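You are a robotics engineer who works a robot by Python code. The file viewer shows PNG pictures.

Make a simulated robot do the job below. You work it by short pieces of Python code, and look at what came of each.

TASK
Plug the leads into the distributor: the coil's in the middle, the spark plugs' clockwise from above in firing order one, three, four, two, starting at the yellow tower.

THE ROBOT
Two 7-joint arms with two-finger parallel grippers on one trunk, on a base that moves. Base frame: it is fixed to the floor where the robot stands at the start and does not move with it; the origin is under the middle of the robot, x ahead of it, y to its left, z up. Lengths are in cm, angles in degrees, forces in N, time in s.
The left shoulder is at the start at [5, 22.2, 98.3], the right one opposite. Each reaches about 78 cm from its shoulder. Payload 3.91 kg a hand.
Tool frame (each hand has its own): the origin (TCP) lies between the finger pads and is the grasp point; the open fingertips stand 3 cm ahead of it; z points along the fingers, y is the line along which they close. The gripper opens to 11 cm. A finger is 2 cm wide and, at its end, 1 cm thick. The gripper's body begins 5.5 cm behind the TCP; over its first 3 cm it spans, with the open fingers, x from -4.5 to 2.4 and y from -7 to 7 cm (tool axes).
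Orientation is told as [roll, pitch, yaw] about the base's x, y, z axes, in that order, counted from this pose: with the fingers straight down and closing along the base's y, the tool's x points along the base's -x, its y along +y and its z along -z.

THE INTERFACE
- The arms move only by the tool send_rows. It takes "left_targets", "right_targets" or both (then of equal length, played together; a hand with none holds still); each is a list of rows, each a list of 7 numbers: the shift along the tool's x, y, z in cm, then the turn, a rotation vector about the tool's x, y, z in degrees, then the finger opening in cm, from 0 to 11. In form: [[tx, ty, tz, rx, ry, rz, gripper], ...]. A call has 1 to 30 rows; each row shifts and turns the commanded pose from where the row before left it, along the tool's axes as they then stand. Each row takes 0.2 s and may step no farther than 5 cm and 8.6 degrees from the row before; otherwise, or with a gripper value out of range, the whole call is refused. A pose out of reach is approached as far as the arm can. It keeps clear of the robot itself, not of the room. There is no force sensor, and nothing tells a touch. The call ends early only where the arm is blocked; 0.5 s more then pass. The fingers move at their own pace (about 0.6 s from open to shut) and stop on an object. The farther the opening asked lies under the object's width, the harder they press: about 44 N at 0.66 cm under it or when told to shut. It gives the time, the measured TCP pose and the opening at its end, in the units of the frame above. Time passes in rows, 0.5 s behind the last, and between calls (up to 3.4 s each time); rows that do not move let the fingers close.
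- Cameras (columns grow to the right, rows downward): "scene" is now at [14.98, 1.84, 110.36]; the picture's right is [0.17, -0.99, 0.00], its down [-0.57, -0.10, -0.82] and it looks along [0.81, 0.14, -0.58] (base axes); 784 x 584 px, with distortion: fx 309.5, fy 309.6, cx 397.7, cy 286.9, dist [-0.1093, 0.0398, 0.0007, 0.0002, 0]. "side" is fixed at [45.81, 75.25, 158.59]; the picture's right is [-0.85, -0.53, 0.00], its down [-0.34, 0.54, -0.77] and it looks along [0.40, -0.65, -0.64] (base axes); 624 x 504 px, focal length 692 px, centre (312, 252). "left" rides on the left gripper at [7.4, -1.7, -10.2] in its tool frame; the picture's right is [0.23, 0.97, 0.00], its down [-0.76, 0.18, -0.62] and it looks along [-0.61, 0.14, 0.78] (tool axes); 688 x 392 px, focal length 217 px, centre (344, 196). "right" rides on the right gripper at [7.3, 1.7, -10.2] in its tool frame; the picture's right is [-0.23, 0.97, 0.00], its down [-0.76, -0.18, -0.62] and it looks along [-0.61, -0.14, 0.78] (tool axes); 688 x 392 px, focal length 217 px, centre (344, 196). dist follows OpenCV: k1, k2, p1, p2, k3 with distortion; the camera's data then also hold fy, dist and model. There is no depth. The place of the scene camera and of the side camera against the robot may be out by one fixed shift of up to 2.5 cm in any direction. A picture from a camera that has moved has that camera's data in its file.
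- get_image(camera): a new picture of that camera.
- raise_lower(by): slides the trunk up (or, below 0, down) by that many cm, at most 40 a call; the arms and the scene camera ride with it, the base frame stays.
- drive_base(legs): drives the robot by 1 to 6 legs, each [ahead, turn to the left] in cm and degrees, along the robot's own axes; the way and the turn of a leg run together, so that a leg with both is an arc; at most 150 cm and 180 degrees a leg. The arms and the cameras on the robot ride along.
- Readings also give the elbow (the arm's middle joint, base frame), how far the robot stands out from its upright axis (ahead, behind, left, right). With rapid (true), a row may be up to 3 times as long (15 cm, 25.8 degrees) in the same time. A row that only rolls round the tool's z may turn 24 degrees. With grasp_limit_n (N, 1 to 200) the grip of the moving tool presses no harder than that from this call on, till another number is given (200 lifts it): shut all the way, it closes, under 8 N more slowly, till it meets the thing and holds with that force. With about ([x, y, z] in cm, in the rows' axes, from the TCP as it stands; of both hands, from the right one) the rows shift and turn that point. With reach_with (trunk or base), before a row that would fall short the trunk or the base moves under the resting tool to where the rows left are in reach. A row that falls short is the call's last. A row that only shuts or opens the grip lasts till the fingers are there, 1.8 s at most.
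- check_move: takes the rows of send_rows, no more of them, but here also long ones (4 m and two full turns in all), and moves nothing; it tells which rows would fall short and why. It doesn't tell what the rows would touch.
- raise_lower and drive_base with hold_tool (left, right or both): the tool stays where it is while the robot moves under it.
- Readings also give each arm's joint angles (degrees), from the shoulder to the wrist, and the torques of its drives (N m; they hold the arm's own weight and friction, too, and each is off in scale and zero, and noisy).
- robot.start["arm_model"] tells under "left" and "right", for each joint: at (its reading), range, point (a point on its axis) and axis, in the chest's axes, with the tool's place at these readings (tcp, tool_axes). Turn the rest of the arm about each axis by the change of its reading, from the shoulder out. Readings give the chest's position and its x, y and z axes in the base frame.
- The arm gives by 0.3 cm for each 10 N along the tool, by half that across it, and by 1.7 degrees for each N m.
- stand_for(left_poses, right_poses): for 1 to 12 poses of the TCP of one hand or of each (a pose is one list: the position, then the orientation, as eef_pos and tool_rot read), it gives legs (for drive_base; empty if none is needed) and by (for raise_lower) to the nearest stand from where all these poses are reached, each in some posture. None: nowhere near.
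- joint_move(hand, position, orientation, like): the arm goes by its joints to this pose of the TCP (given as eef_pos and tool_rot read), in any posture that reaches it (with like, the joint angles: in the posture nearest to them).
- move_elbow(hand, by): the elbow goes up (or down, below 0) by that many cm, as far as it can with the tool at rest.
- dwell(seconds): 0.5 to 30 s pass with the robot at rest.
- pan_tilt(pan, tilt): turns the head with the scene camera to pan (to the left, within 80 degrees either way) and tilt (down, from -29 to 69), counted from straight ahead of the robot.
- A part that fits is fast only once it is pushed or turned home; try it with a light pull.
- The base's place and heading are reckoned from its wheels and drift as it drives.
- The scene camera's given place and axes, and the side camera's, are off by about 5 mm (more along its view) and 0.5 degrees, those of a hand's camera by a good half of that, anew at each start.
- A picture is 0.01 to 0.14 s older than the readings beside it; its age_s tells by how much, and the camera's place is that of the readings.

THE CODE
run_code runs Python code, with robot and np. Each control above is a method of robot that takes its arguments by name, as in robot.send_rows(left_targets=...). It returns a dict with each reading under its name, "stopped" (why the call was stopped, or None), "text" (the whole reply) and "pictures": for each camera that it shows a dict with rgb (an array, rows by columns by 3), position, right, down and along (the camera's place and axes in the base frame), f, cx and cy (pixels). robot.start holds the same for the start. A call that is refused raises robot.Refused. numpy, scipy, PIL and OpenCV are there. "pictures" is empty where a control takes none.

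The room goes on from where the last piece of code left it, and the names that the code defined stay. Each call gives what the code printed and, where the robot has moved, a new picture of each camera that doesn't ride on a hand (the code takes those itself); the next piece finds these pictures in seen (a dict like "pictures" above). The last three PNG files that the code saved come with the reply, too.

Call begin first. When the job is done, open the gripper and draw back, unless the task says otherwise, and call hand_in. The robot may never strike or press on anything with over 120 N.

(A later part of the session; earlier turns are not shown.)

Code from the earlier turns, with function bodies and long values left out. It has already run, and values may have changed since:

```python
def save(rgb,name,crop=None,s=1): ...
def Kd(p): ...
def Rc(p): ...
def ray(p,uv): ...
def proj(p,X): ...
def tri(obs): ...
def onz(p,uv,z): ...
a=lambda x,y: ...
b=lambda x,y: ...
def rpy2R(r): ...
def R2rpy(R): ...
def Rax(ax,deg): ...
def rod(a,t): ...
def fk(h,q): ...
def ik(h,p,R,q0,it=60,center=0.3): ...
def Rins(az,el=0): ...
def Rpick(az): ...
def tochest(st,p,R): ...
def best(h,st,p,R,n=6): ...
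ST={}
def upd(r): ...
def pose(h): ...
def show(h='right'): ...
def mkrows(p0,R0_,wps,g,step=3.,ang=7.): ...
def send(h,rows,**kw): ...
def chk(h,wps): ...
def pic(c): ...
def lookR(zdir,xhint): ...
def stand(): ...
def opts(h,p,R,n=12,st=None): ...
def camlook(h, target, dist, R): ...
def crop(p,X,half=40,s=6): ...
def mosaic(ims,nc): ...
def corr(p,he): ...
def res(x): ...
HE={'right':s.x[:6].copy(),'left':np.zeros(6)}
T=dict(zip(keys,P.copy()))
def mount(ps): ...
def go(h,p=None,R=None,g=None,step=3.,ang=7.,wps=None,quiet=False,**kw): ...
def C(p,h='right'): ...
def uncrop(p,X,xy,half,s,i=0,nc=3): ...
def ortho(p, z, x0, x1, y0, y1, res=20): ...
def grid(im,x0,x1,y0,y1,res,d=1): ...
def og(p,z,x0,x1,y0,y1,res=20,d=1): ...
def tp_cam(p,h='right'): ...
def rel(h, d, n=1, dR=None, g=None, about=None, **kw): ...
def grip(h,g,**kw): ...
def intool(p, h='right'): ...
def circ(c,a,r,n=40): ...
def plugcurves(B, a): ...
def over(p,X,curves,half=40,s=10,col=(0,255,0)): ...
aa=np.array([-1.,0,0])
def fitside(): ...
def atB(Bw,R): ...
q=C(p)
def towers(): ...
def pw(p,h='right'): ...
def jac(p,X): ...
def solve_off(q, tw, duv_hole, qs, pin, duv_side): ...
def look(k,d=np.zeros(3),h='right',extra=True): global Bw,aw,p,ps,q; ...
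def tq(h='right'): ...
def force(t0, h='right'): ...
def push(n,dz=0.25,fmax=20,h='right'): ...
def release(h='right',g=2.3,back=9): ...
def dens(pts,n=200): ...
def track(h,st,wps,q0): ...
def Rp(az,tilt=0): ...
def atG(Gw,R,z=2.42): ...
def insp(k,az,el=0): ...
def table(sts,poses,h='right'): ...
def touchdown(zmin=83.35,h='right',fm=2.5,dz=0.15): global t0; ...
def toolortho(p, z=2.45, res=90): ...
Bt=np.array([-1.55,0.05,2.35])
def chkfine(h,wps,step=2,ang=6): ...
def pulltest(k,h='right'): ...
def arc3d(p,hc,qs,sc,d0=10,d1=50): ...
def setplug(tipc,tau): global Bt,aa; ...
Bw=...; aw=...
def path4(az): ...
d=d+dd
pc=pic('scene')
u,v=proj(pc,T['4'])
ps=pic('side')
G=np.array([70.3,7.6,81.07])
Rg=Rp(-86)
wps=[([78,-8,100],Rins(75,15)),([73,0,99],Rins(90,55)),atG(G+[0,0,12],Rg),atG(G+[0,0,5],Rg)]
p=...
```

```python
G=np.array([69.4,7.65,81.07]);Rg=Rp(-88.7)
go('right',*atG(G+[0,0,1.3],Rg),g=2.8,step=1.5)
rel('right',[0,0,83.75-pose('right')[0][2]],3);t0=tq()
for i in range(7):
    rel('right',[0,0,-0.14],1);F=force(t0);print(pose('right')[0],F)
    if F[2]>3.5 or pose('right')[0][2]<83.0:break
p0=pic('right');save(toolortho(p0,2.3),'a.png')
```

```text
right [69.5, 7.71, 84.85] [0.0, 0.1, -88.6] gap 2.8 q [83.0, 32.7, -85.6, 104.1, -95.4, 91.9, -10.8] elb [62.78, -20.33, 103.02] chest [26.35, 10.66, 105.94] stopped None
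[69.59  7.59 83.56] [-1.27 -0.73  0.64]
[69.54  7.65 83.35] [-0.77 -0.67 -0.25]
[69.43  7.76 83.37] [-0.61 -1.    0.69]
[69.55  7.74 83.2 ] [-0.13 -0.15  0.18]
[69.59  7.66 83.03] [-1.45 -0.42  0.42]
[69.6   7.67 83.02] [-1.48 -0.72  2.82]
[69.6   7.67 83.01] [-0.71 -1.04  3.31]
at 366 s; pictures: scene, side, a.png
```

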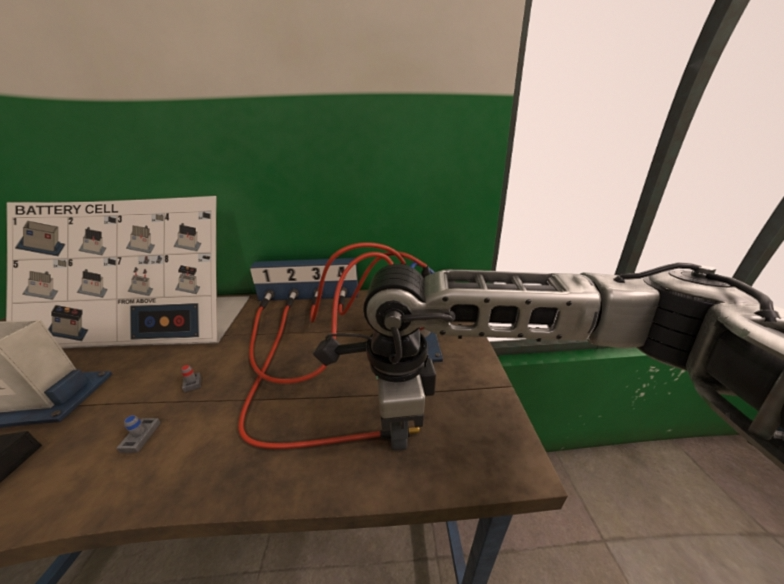

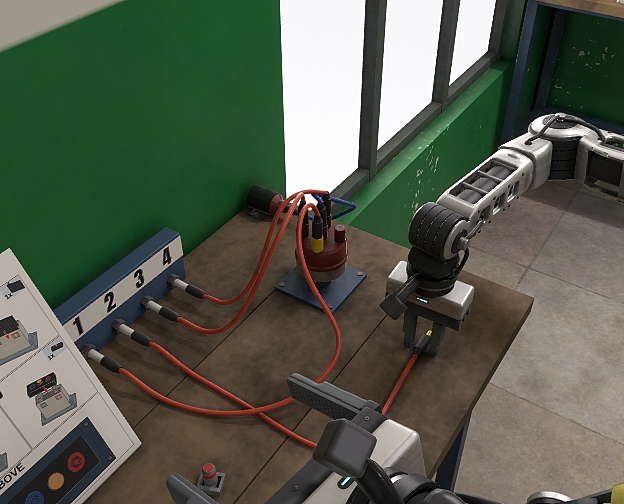

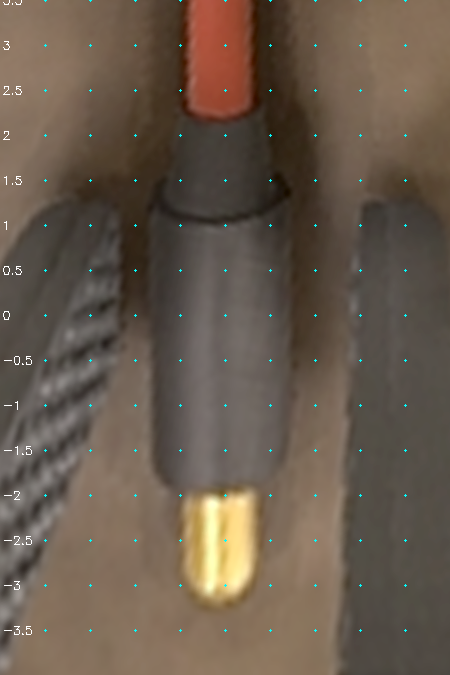

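```python
tR=pose('right')[1];rel('right',tR@[0.05,-0.1,-0.28],1)
for g in (2.0,0): grip('right',g)
show();p1=pic('right')
setplug([-2.72,0.05,2.35],0)
rel('right',[0.3,-0.3,3],3)
wps=[atB([72,4,89],Rins(88,60)),atB([76,3,94],Rins(82,15)),atB([78,2,95.5],Rins(76,0))]
if chkfine('right',wps,2,6): go('right',wps=wps,step=2,ang=6)
p2=pic('right')
save(mosaic([over(intool(q),[-0.3,0,2.4],plugcurves(Bt,aa),40,9) for q in(p1,p2)],2),'a.png');save(p2['rgb'],'b.png',None,2)
```

```text
right [69.33, 7.7, 82.93] [0.1, 0.0, -88.6] gap 1.44 q [81.3, 32.6, -86.8, 104.0, -97.5, 90.2, -10.7] elb [62.57, -20.13, 102.17] chest [26.36, 10.66, 105.93] stopped None
17 every row is in reach
right [77.39, -0.38, 96.97] [67.5, 89.9, -36.8] gap 1.44 q [35.7, 63.6, -38.5, 102.4, -26.5, 38.8, -82.6] elb [48.66, -34.78, 95.19] chest [26.24, 10.64, 106.17] stopped None
at 372 s; pictures: scene, side, a.png, b.png
```

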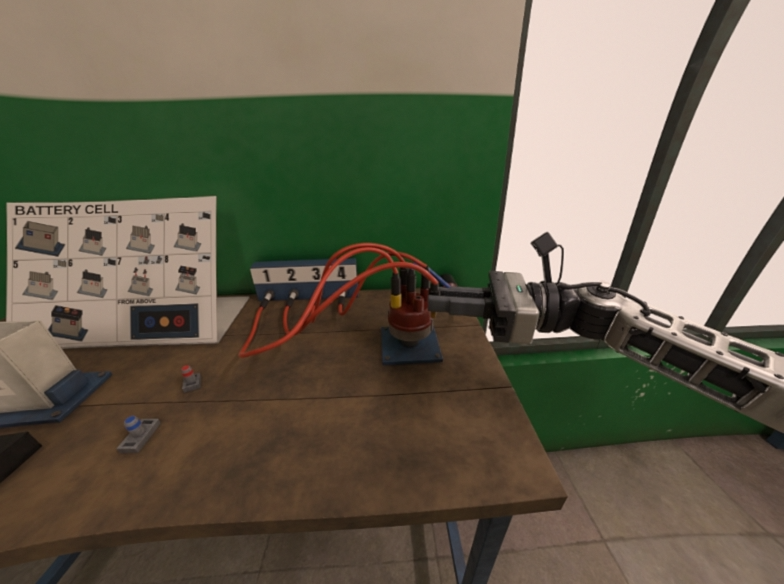

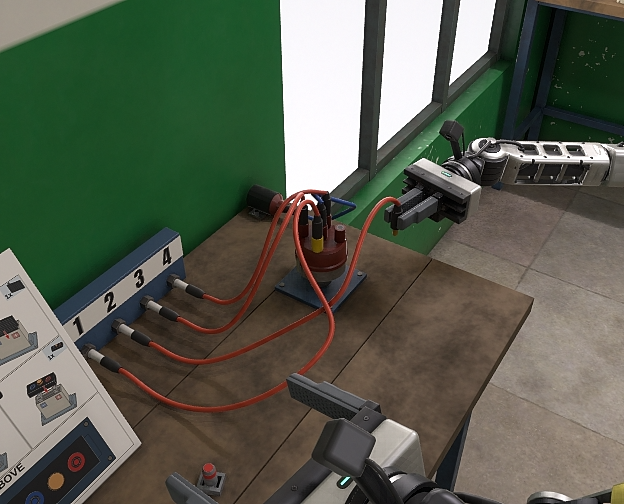

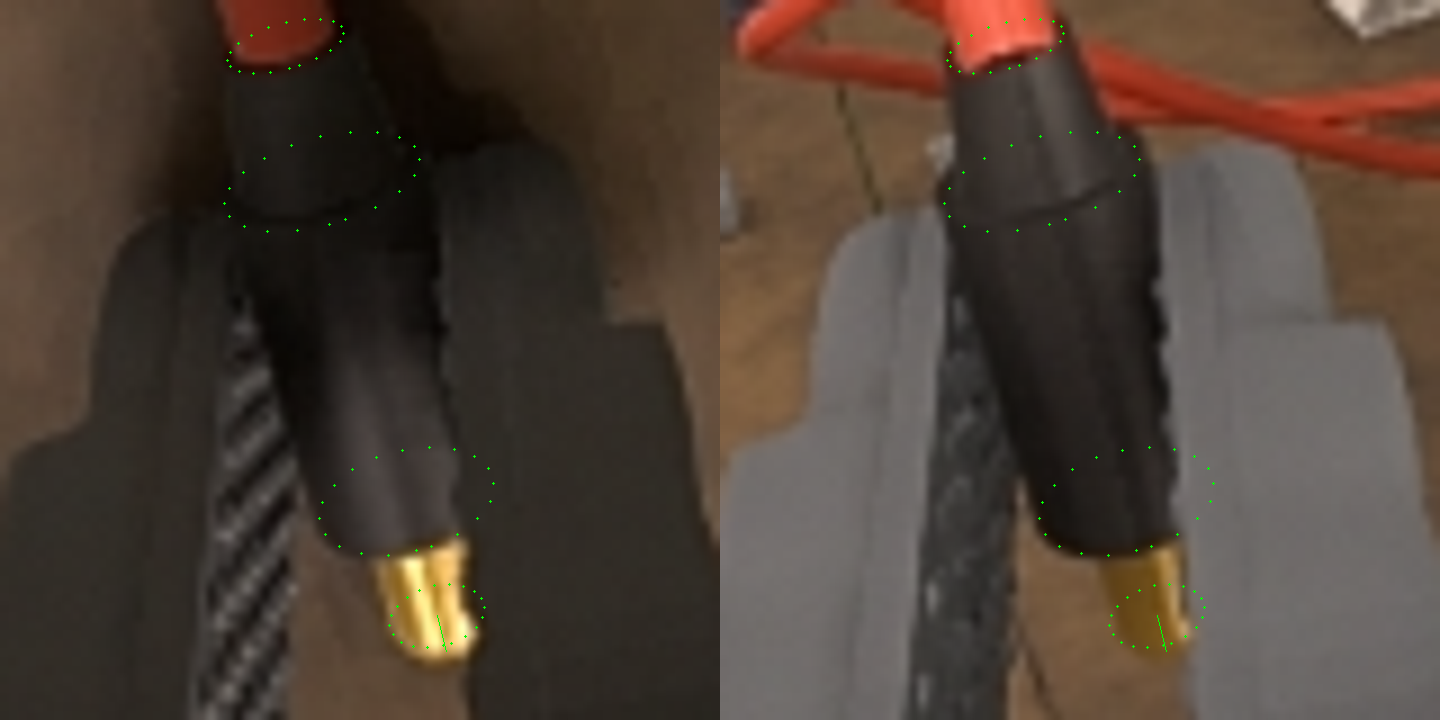

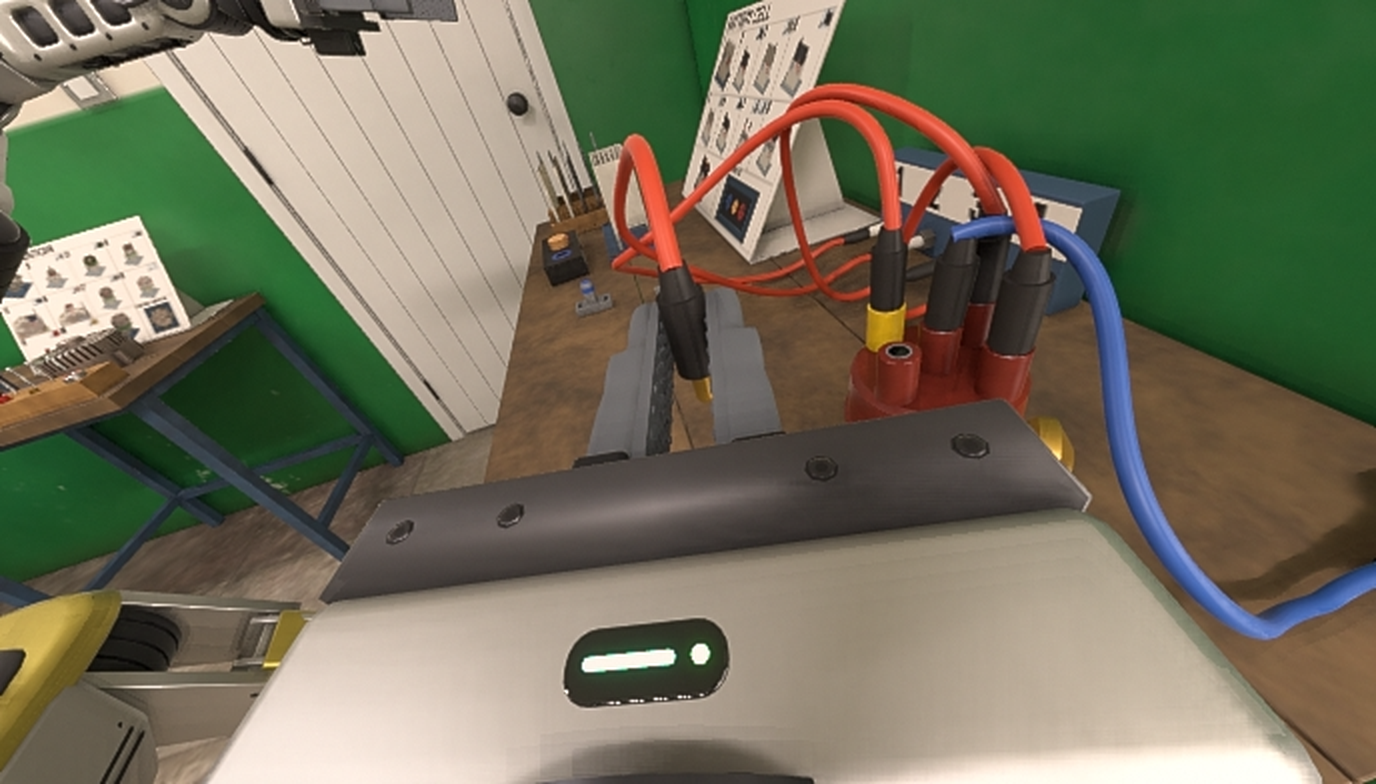

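```python
upd(robot.move_elbow(hand='right',by=6));show()
d=np.array([0.0,0.0,-0.2])
wps=[atB([81,2,95.8],Rins(45,0)),atB([84,2,95.6],Rins(22,0)),atB(T['2']+[-0.5,-0.1,2.9]-d,Rins(20,0))]
for w in wps:
    if not chkfine('right',[w],1.5,5):break
    go('right',*w,step=1.5,ang=5)
    if ST['bad'] or ST['right_elbow'][2]<89:break
look('2',d)
pc=pic('scene');u,v=proj(pc,T['2']);save(pc['rgb'],'c.png',(u-100,v-70,u+70,v+50),6)
```

```text
right [77.38, -0.35, 96.96] [-166.4, 89.9, 89.4] gap 1.44 q [61.5, 70.5, -73.2, 102.2, 0.0, 36.0, -103.7] elb [49.78, -35.85, 101.09] chest [26.3, 10.62, 106.49] stopped None
7 every row is in reach
right [79.44, 0.38, 97.46] [-169.3, 89.7, 55.9] gap 1.44 q [31.2, 64.9, -39.6, 120.7, 12.7, -10.2, -124.3] elb [47.66, -35.21, 95.34] chest [26.42, 10.65, 106.1] stopped None
5 every row is in reach
right [81.72, 1.11, 97.02] [14.4, 89.7, -143.7] gap 1.44 q [25.2, 44.0, -31.7, 124.2, -6.6, -43.2, -125.7] elb [48.75, -28.48, 87.0] chest [26.3, 10.71, 106.21] stopped None
B-T read [-2.95 -0.9   3.27] with offset [-2.95 -0.9   3.07] axis [-0. -0. -1.] tq [6.6, 5.24, 3.77, 2.98, -0.59, 1.03, 0.02]
at 378 s; pictures: scene, side, a.png, c.png
```

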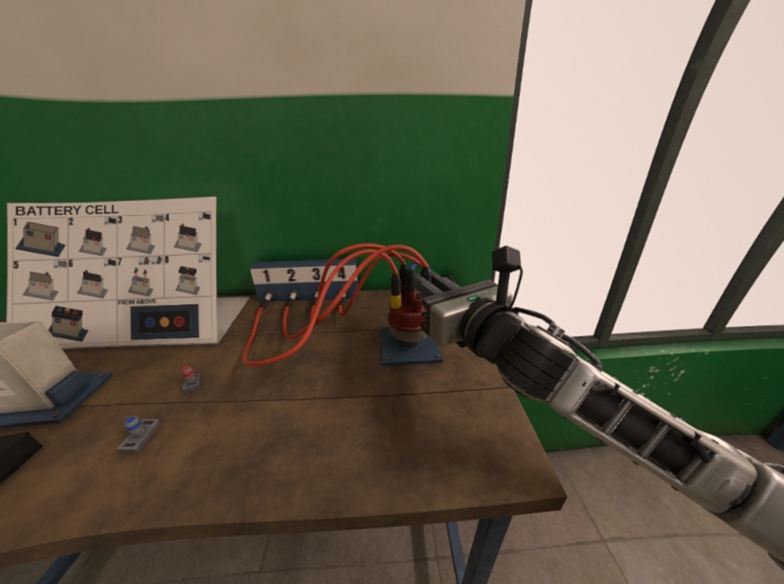

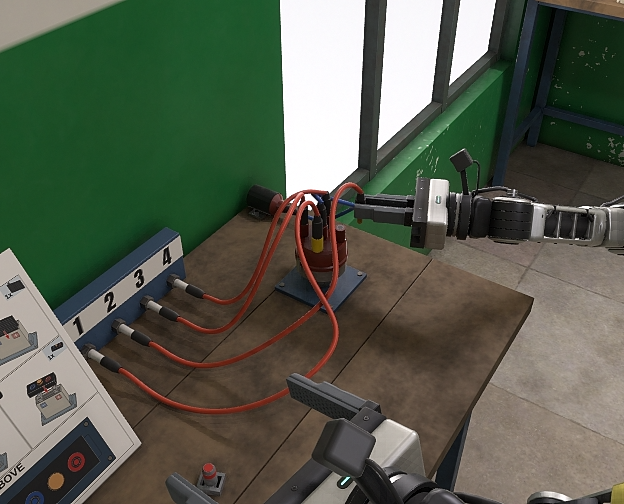

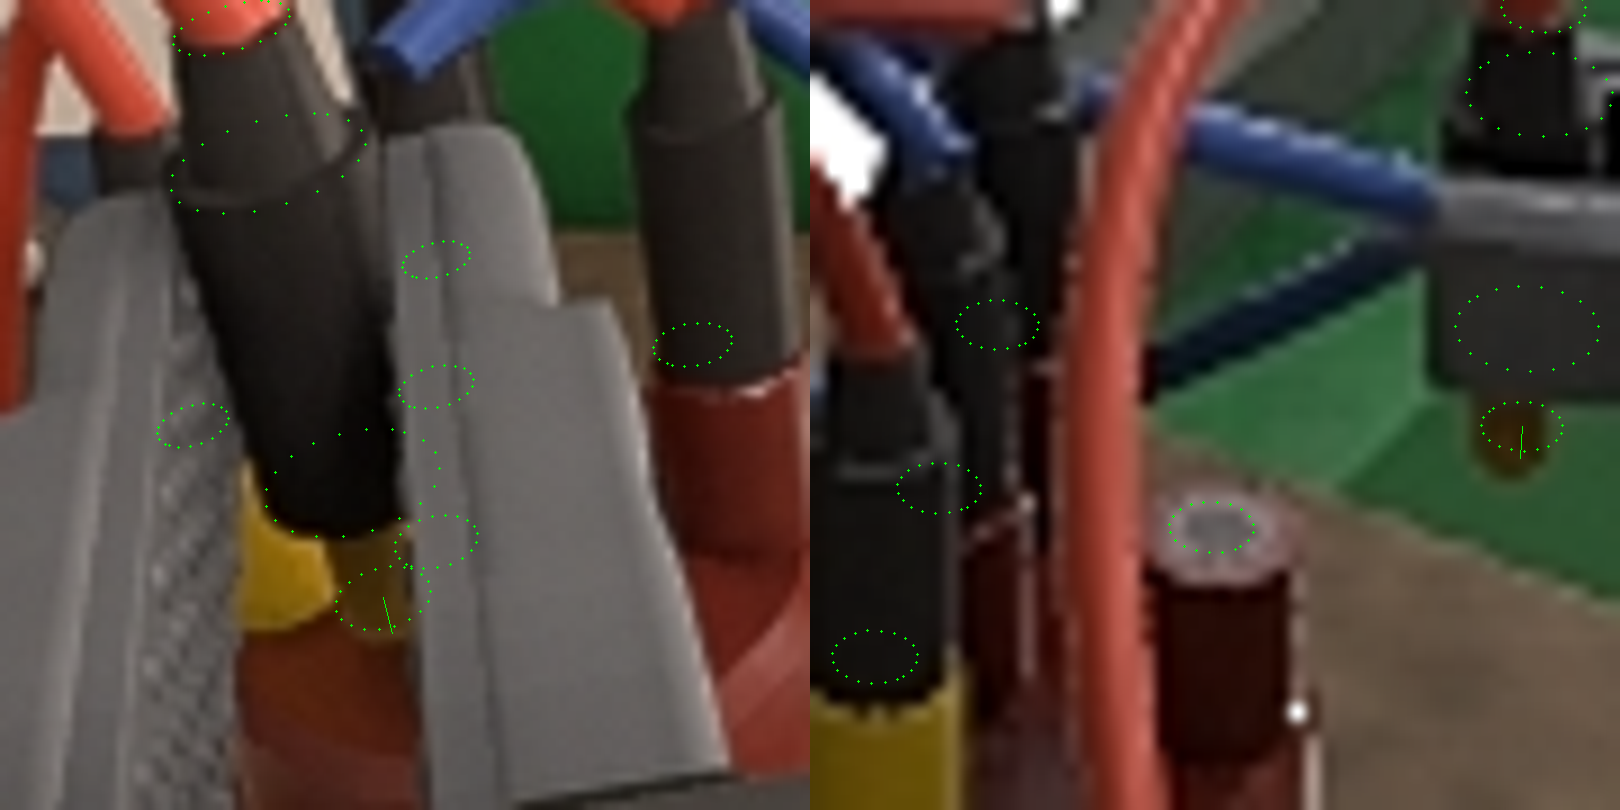

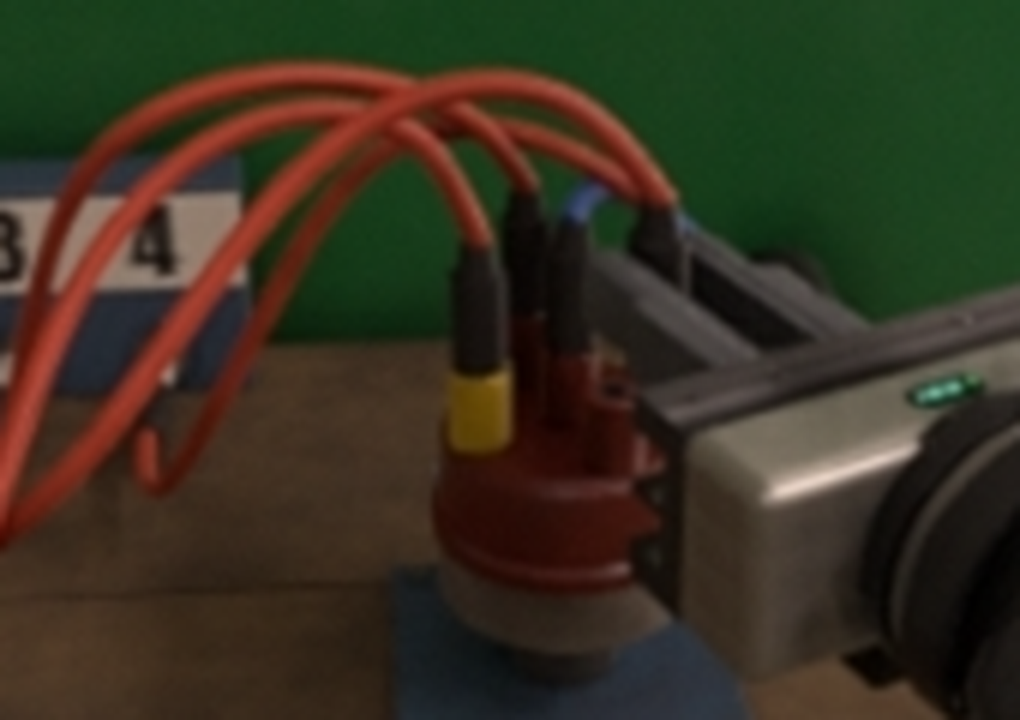

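```python
dd=solve_off(q,T['4']-d,(25/9,11/9),corr(ps,HE['side']),Bw+d+1.2*aw,(-12/15,12/15));d=d+dd
upd(robot.move_elbow(hand='right',by=8));show()
go('right',*atB(T['2']+[-0.2,0,2.7]-d,Rins(20,0)),step=1,ang=4)
look('2',d)
```

```text
offset [0.01 0.28 0.1 ] res [ 0.08 -0.26 -0.14 -0.4 ]
right [81.68, 1.14, 96.98] [18.2, 89.6, -139.7] gap 1.44 q [45.0, 56.9, -57.4, 124.1, -15.9, -46.7, -99.9] elb [52.09, -32.22, 94.49] chest [26.3, 10.72, 106.21] stopped None
right [84.52, 1.7, 96.59] [-145.6, 89.9, 54.4] gap 1.44 q [46.4, 52.1, -57.6, 117.9, -17.0, -46.5, -100.5] elb [53.31, -30.3, 93.26] chest [26.29, 10.72, 106.2] stopped None
B-T read [-0.15 -0.23  2.9 ] with offset [-0.13  0.05  2.8 ] axis [ 0.  0. -1.] tq [8.15, 5.23, 4.62, 1.93, -0.6, 0.22, -0.06]
at 381 s; pictures: scene, side, a.png
```

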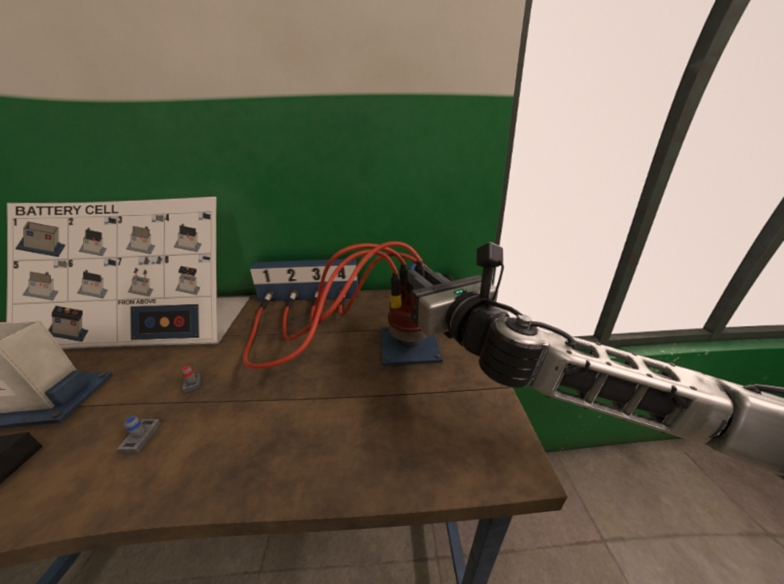

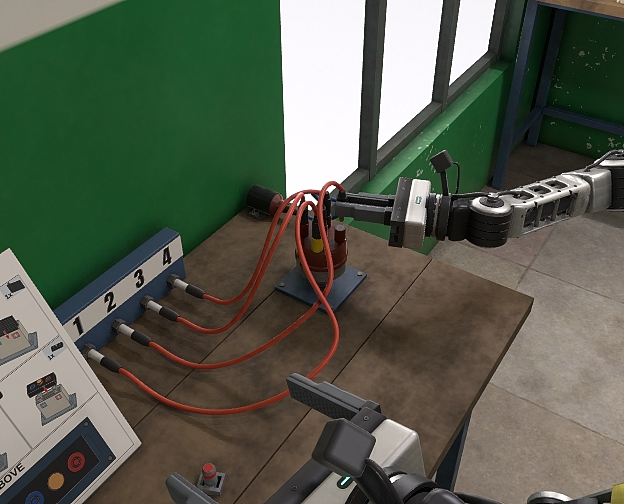

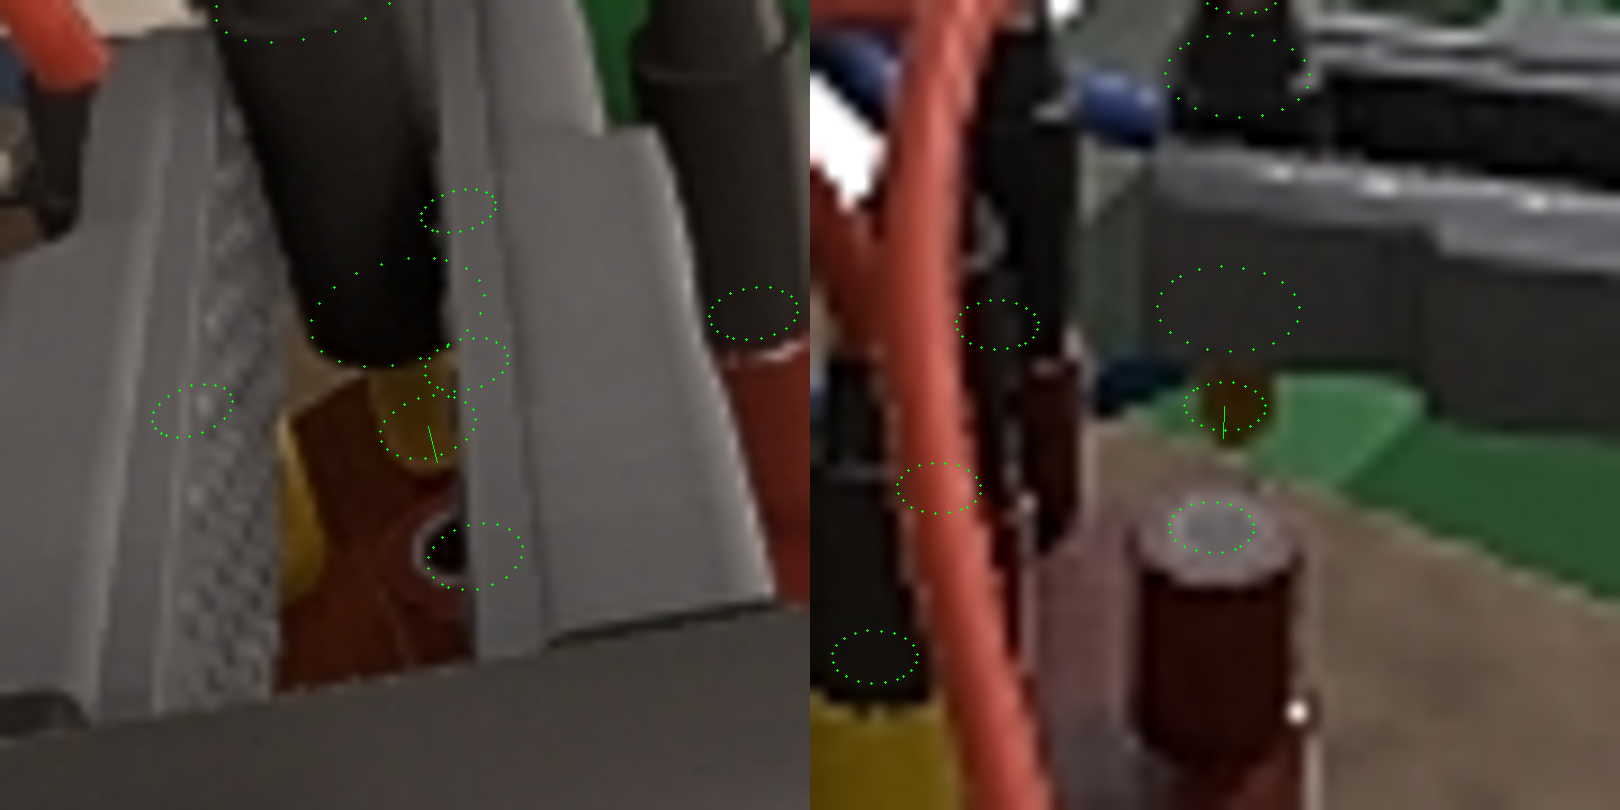

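```python
dd=solve_off(q,T['2']-d,(-14/9,-10/9),corr(ps,HE['side']),Bw+d+1.2*aw,(11/15,2/15));d=d+dd
mv=T['2']+[0,0,1.95]-(Bw+d);print(mv)
rel('right',mv,3)
look('2',d)
```

```text
offset [-0.04 -0.13 -0.07] res [ 0.02 -0.05 -0.06 -0.09]
[ 0.18  0.08 -0.78]
B-T read [-0.06 -0.24  2.01] with offset [-0.09 -0.09  1.84] axis [ 0.  0. -1.] tq [7.67, 4.23, 4.57, 1.6, -0.7, 0.24, 0.04]
at 383 s; pictures: scene, side, a.png
```

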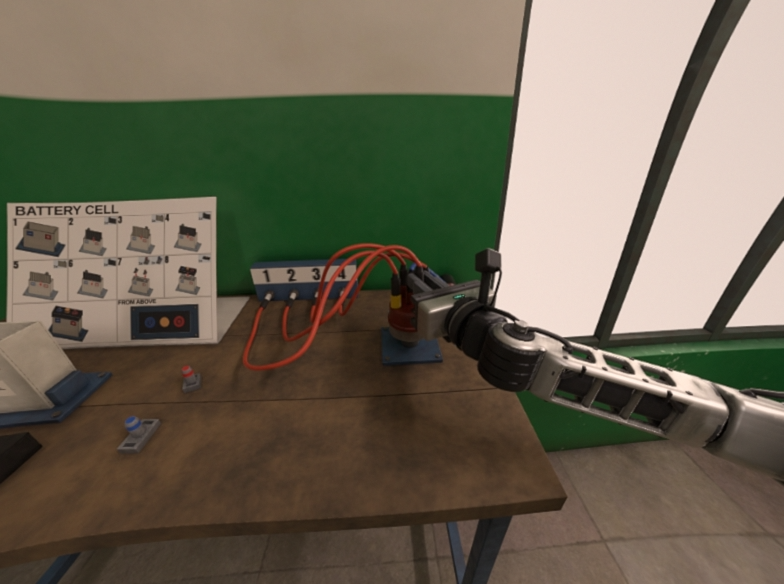

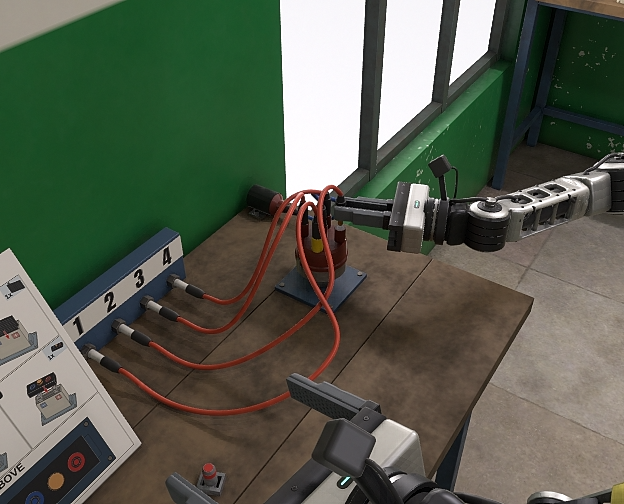

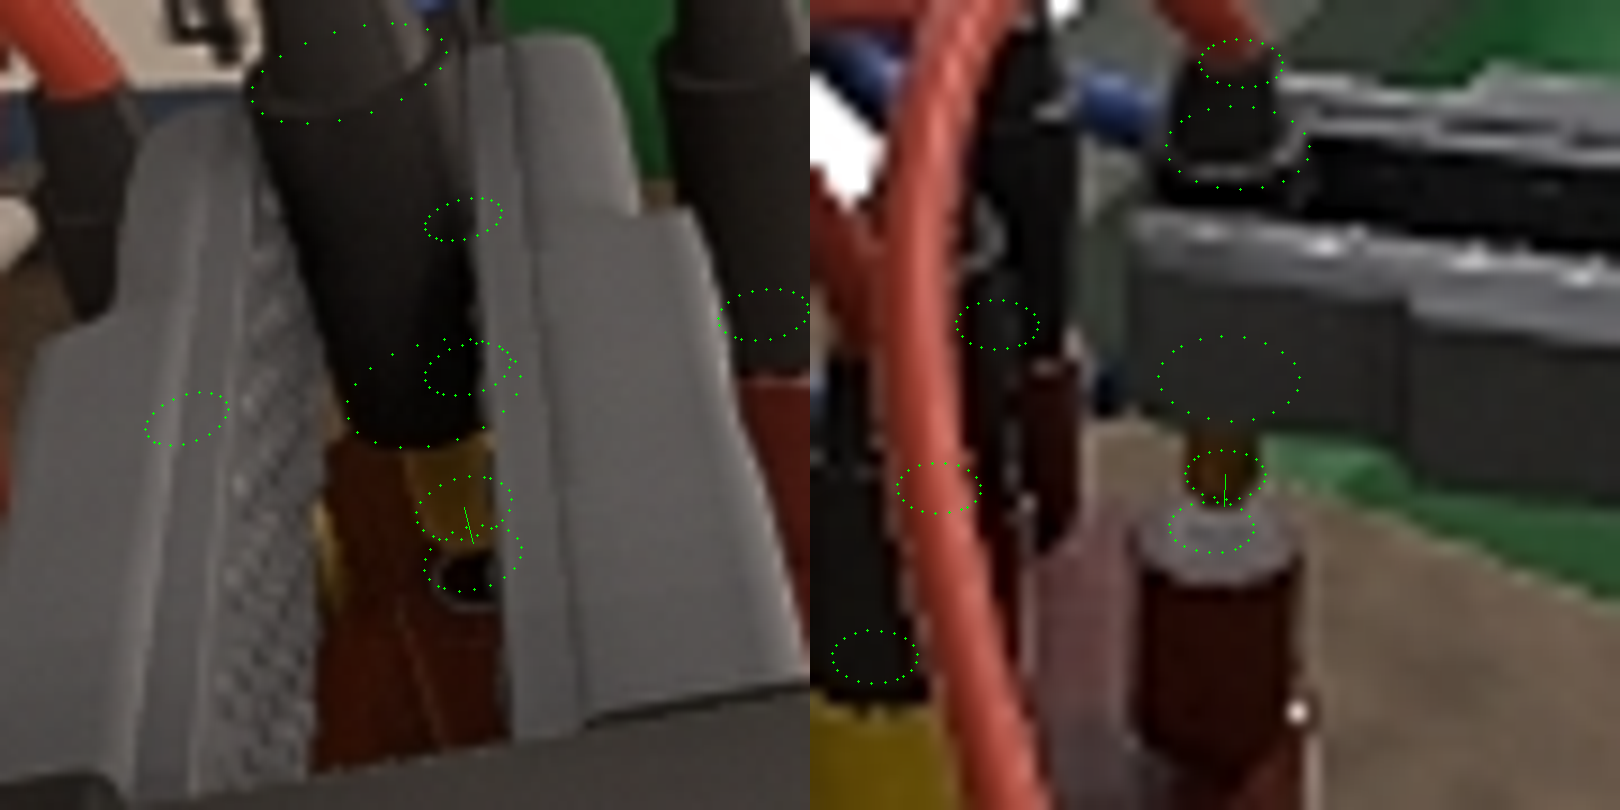

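```python
rel('right',[0,0,-0.2],1);t0=tq();z0=pose('right')[0]
push(3,0.28,6)
if np.linalg.norm(force(t0))<6: push(14,0.25,16)
look('2',d)
```

```text
0 [ 0.07  0.09 -0.46] F [1.78 1.2  0.05] 1.44
1 [ 0.04  0.11 -0.64] F [0.08 0.09 0.15] 1.44
2 [ 0.08  0.12 -0.82] F [1.87 1.   2.  ] 1.44
0 [ 0.03  0.   -1.05] F [-0.81 -0.19  3.15] 1.44
1 [-0.03  0.14 -1.36] F [1.18 0.99 2.63] 1.44
2 [ 0.16  0.18 -1.36] F [0.39 0.37 4.  ] 1.44
3 [ 0.03  0.03 -1.59] F [-0.84 -0.25  6.97] 1.44
4 [ 0.06  0.03 -1.47] F [2.15 2.53 8.46] 1.44
5 [ 0.11  0.09 -1.95] F [0.95 0.68 6.72] 1.44
6 [ 0.03  0.   -1.84] F [-0.08  0.56  8.64] 1.44
7 [ 0.02 -0.01 -1.85] F [-0.84  0.21 10.71] 1.44
8 [ 0.01 -0.01 -1.86] F [ 0.56  1.37 13.73] 1.44
9 [ 0.   -0.01 -1.87] F [ 1.23  1.55 15.83] 1.44
10 [-0.02 -0.02 -1.88] F [-1.51  0.26 19.14] 1.44
B-T read [-0.1  -0.22 -0.03] with offset [-0.13 -0.07 -0.2 ] axis [ 0.04  0.01 -1.  ] tq [-2.64, 4.82, -2.92, -3.16, 2.46, -0.21, 0.0]
at 392 s; pictures: scene, side, a.png
```

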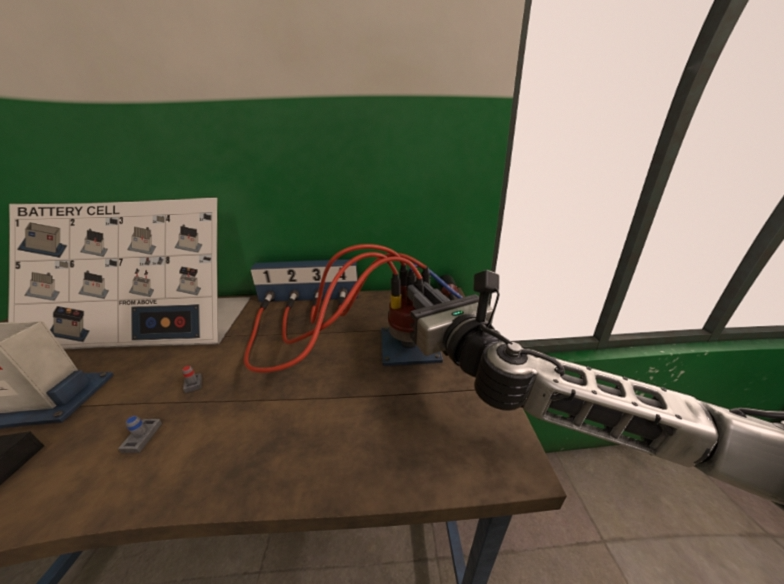

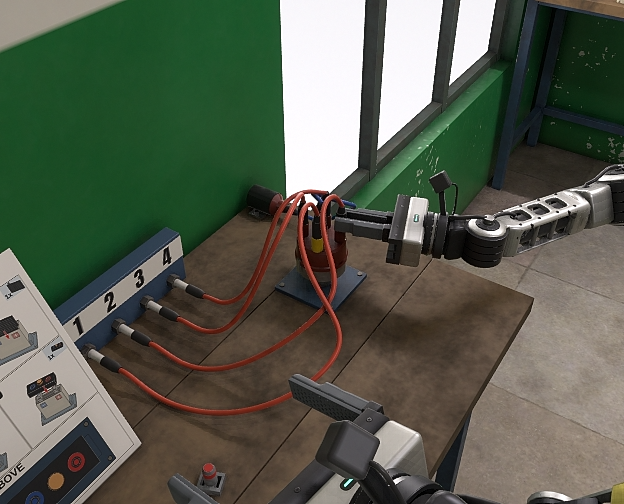

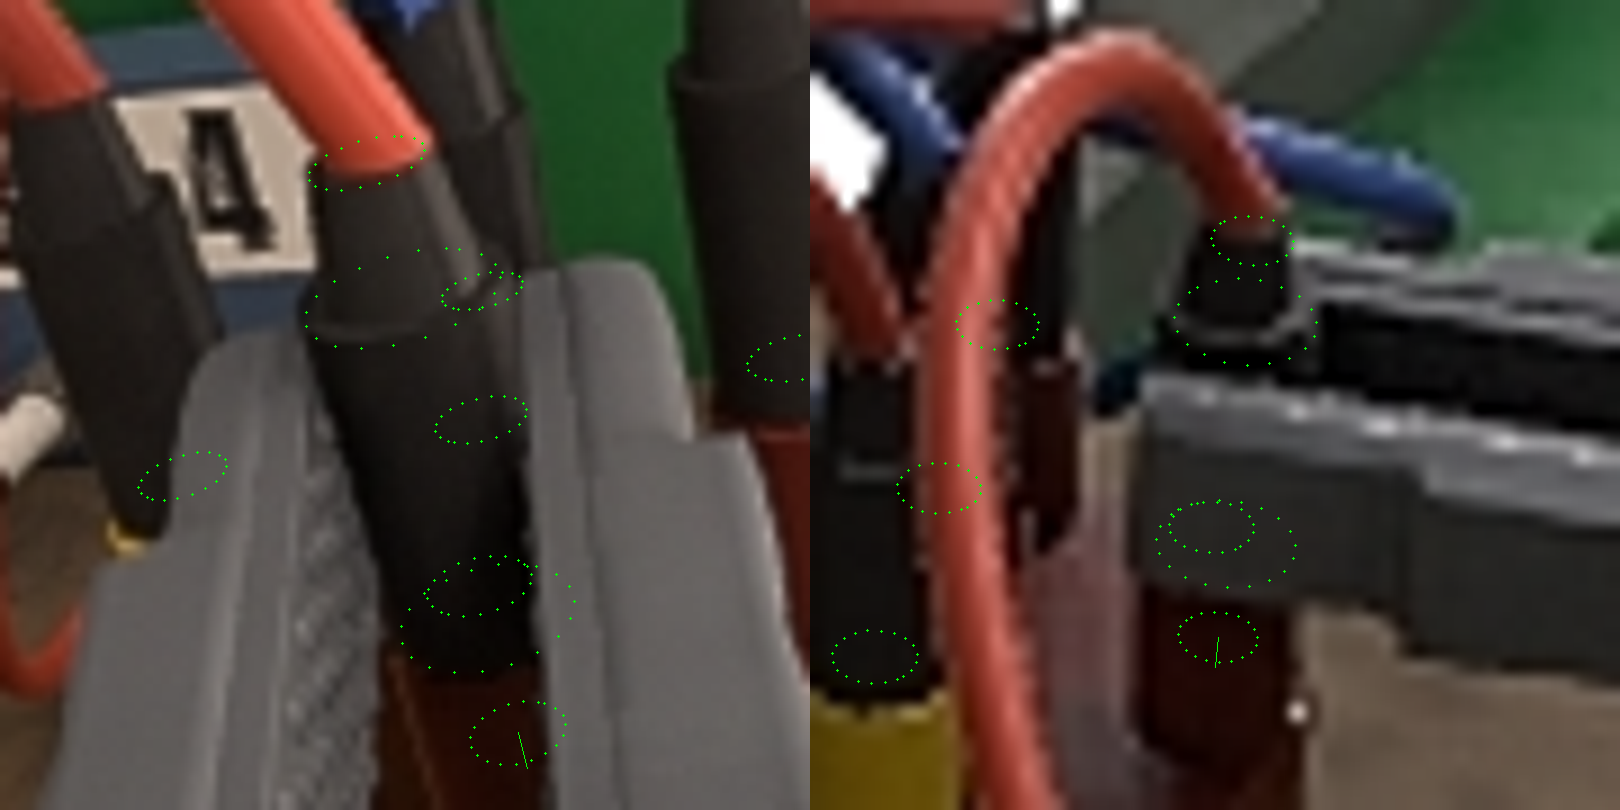

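```python
pulltest('2')
release(g=2.2,back=7)
go('right',[80,-6,99],Rins(45,10),step=2,ang=6)
grip('right',11)
p=pic('right');save(p['rgb'],'a.png',(170,20,490,250),4.5)
pc=pic('scene');u,v=proj(pc,T['c']);save(pc['rgb'],'c.png',(u-175,v-75,u+75,v+95),5.5)
```

```text
up 0 [-0.01 -0.02 -1.88] [ 1.27  2.3  16.18]
up 1 [-0.01 -0.01 -1.87] [ 2.26  2.43 14.35]
up 2 [ 0.   -0.01 -1.86] [ 3.38  3.45 12.19]
up 3 [ 0.01 -0.01 -1.85] [3.9  3.26 9.99]
up 4 [ 0.02 -0.01 -1.84] [5.24 4.15 7.62]
up 5 [ 0.03  0.   -1.84] [3.82 3.31 5.53]
up 6 [ 0.04  0.   -1.83] [4.31 3.76 4.08]
up 7 [ 0.05  0.   -1.82] [2.85 2.25 2.81]
up 8 [ 0.07  0.01 -1.79] [ 4.38  3.15 -3.2 ]
[-0.1  -0.08 -0.09]
press [1.42 0.62 6.98]
eased [1.89 2.66 1.13]
right [78.06, -0.69, 95.54] [175.6, 89.6, 15.3] gap 2.23 q [36.3, 61.1, -55.3, 131.3, -24.2, -51.3, -95.2] elb [49.06, -33.83, 94.19] chest [26.31, 10.69, 106.01] stopped None
right [80.11, -5.87, 98.97] [1.2, 79.8, -133.7] gap 2.23 q [99.2, 81.9, -108.0, 118.5, 54.9, -2.0, -148.1] elb [45.48, -38.23, 106.41] chest [26.31, 10.7, 106.01] stopped None
at 404 s; pictures: scene, side, b.png, a.png, c.png
```

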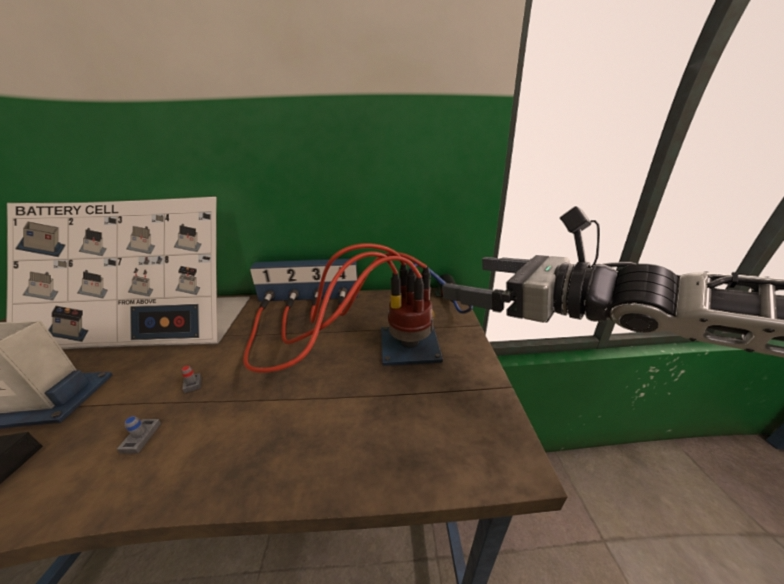

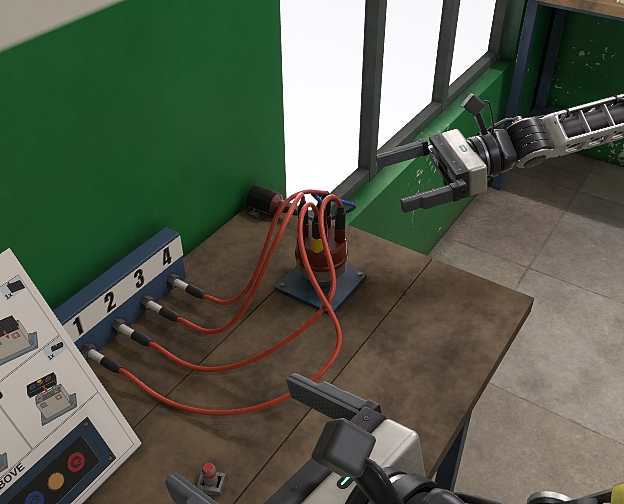

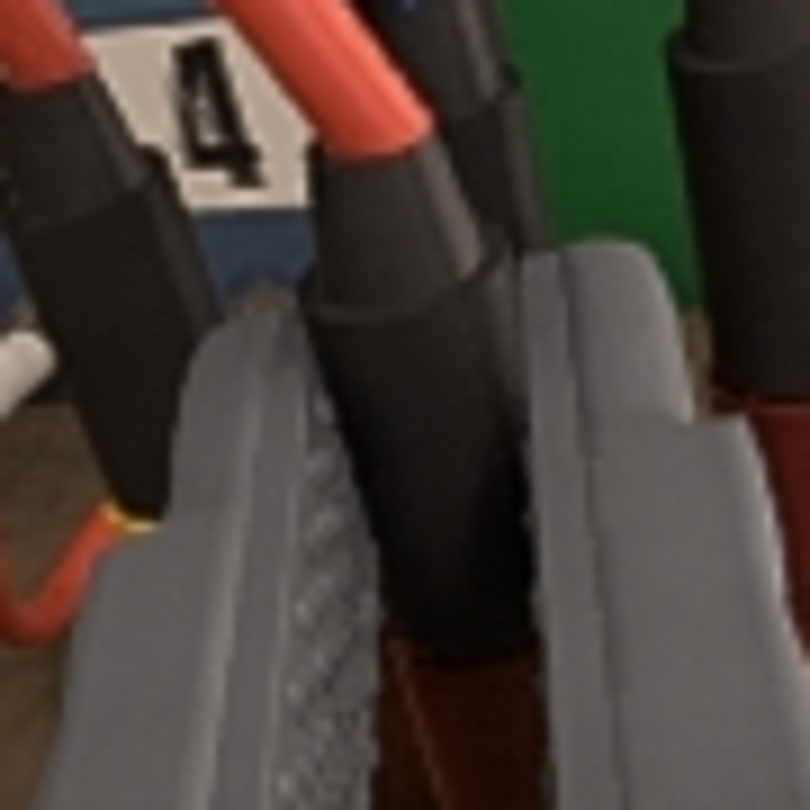

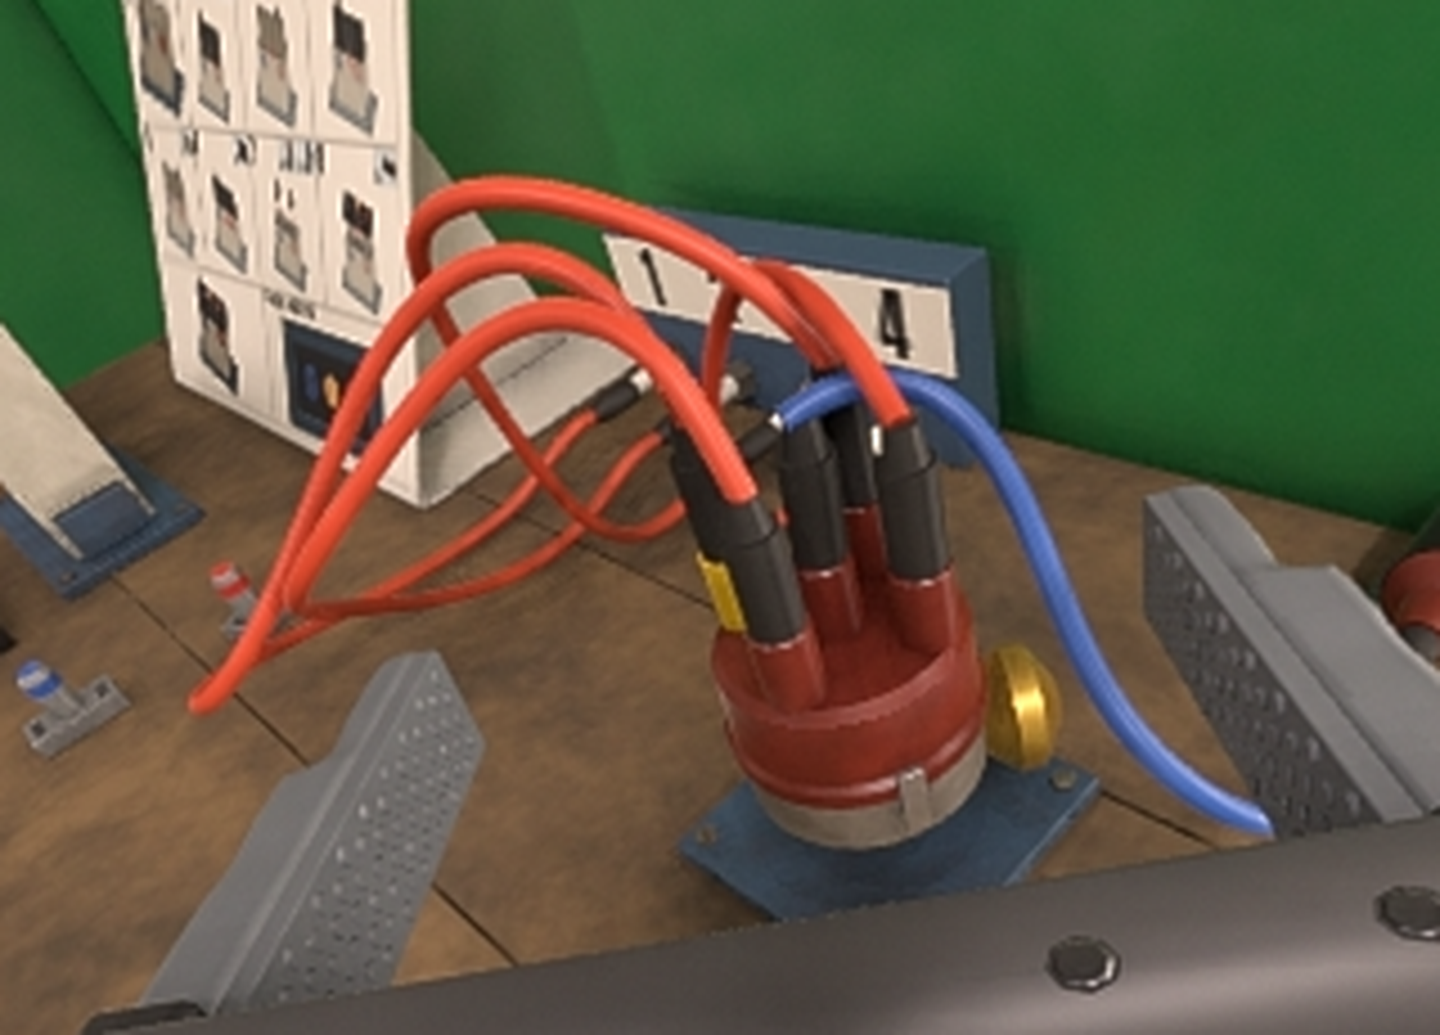

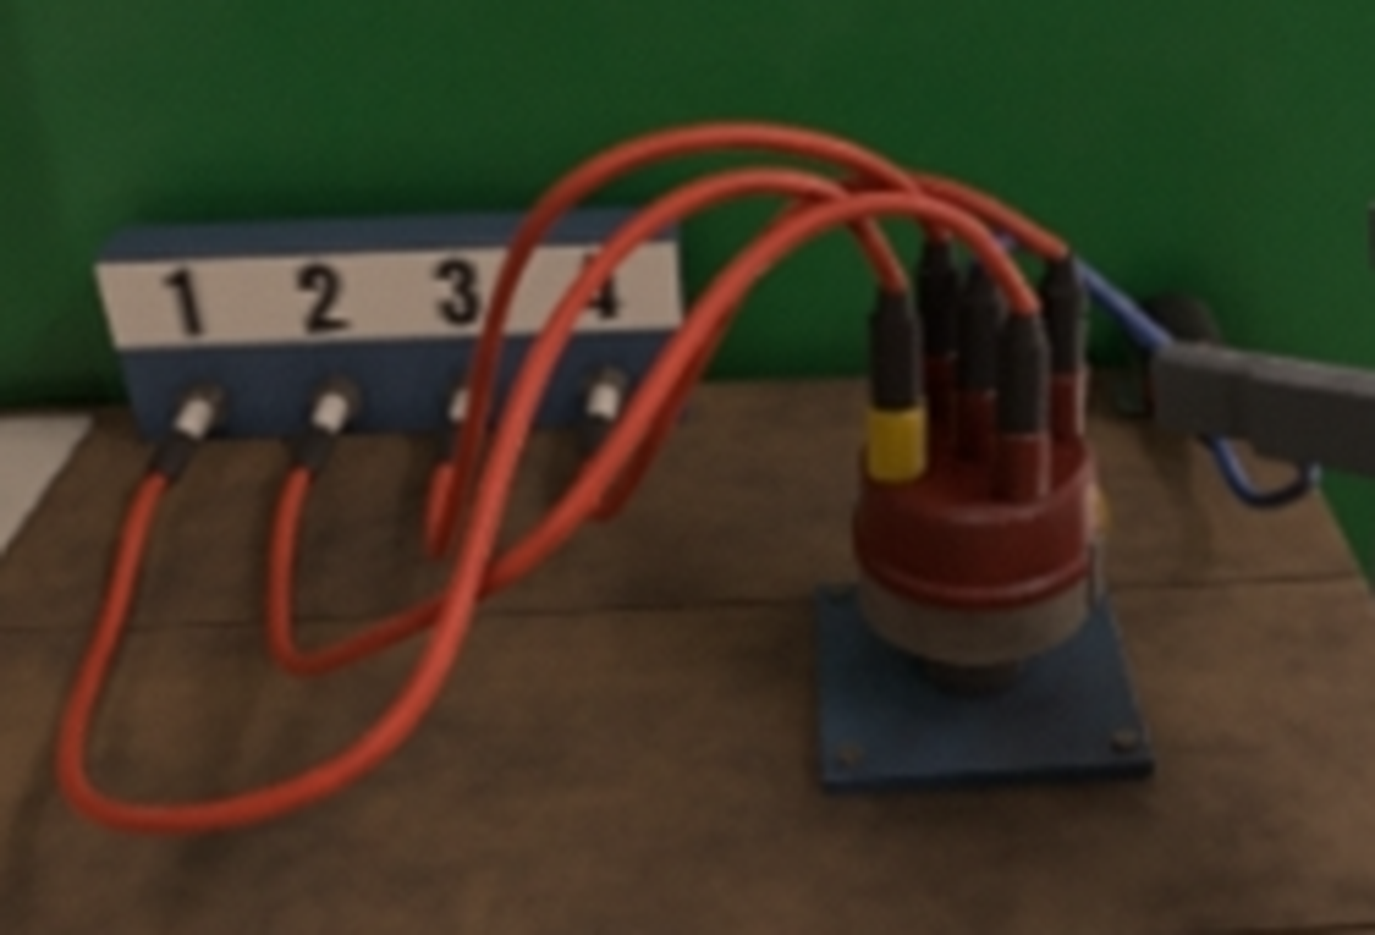

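```python
R=Rins(20,50)
wps=[([78,-6,108],Rins(45,30)),(camlook('right',[91,12,92],33,R),R)]
print(wps[1][0])
if chkfine('right',wps,2.5,6):
    go('right',wps=wps,step=2.5,ang=6);p=pic('right');save(p['rgb'],'a.png',(150,20,540,250),3.6)
go('right',[72,-14,112],Rins(30,35))
upd(robot.drive_base(legs=[[-15,0]]));upd(robot.dwell(seconds=5));show();show('left')
ps=pic('side');save(ps['rgb'],'b.png',(70,160,400,504),3.5)
pc=pic('scene');u,v=proj(pc,T['c']);save(pc['rgb'],'c.png',(u-150,v-60,u+70,v+80),6)
```

```text
[ 85.42   8.27 111.46]
11 every row is in reach
right [85.43, 8.37, 111.59] [-0.4, 40.1, -160.6] gap 10.99 q [99.3, 27.7, -64.3, 83.4, 66.9, -91.3, -139.4] elb [63.27, -18.22, 111.13] chest [26.2, 10.6, 106.17] stopped None
right [72.03, -14.35, 112.0] [0.6, 54.9, -149.0] gap 10.99 q [82.1, 89.1, -43.7, 123.3, 96.0, -69.0, -162.2] elb [41.63, -39.5, 107.58] chest [26.22, 10.62, 106.18] stopped None
right [57.61, -16.57, 112.01] [0.4, 54.8, -149.3] gap 10.99 q [82.2, 88.8, -43.8, 123.1, 95.9, -69.3, -162.0] elb [27.11, -41.87, 107.21] chest [11.63, 8.13, 106.16] stopped None
left [50.14, 50.05, 114.0] [0.4, 74.9, 170.0] gap 10.99 q [31.1, 118.5, -20.3, 121.7, -58.0, 13.8, -4.3] elb [3.43, 56.36, 118.61] chest [11.63, 8.13, 106.16] stopped None
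at 416 s; pictures: scene, side, a.png, b.png, c.png
```

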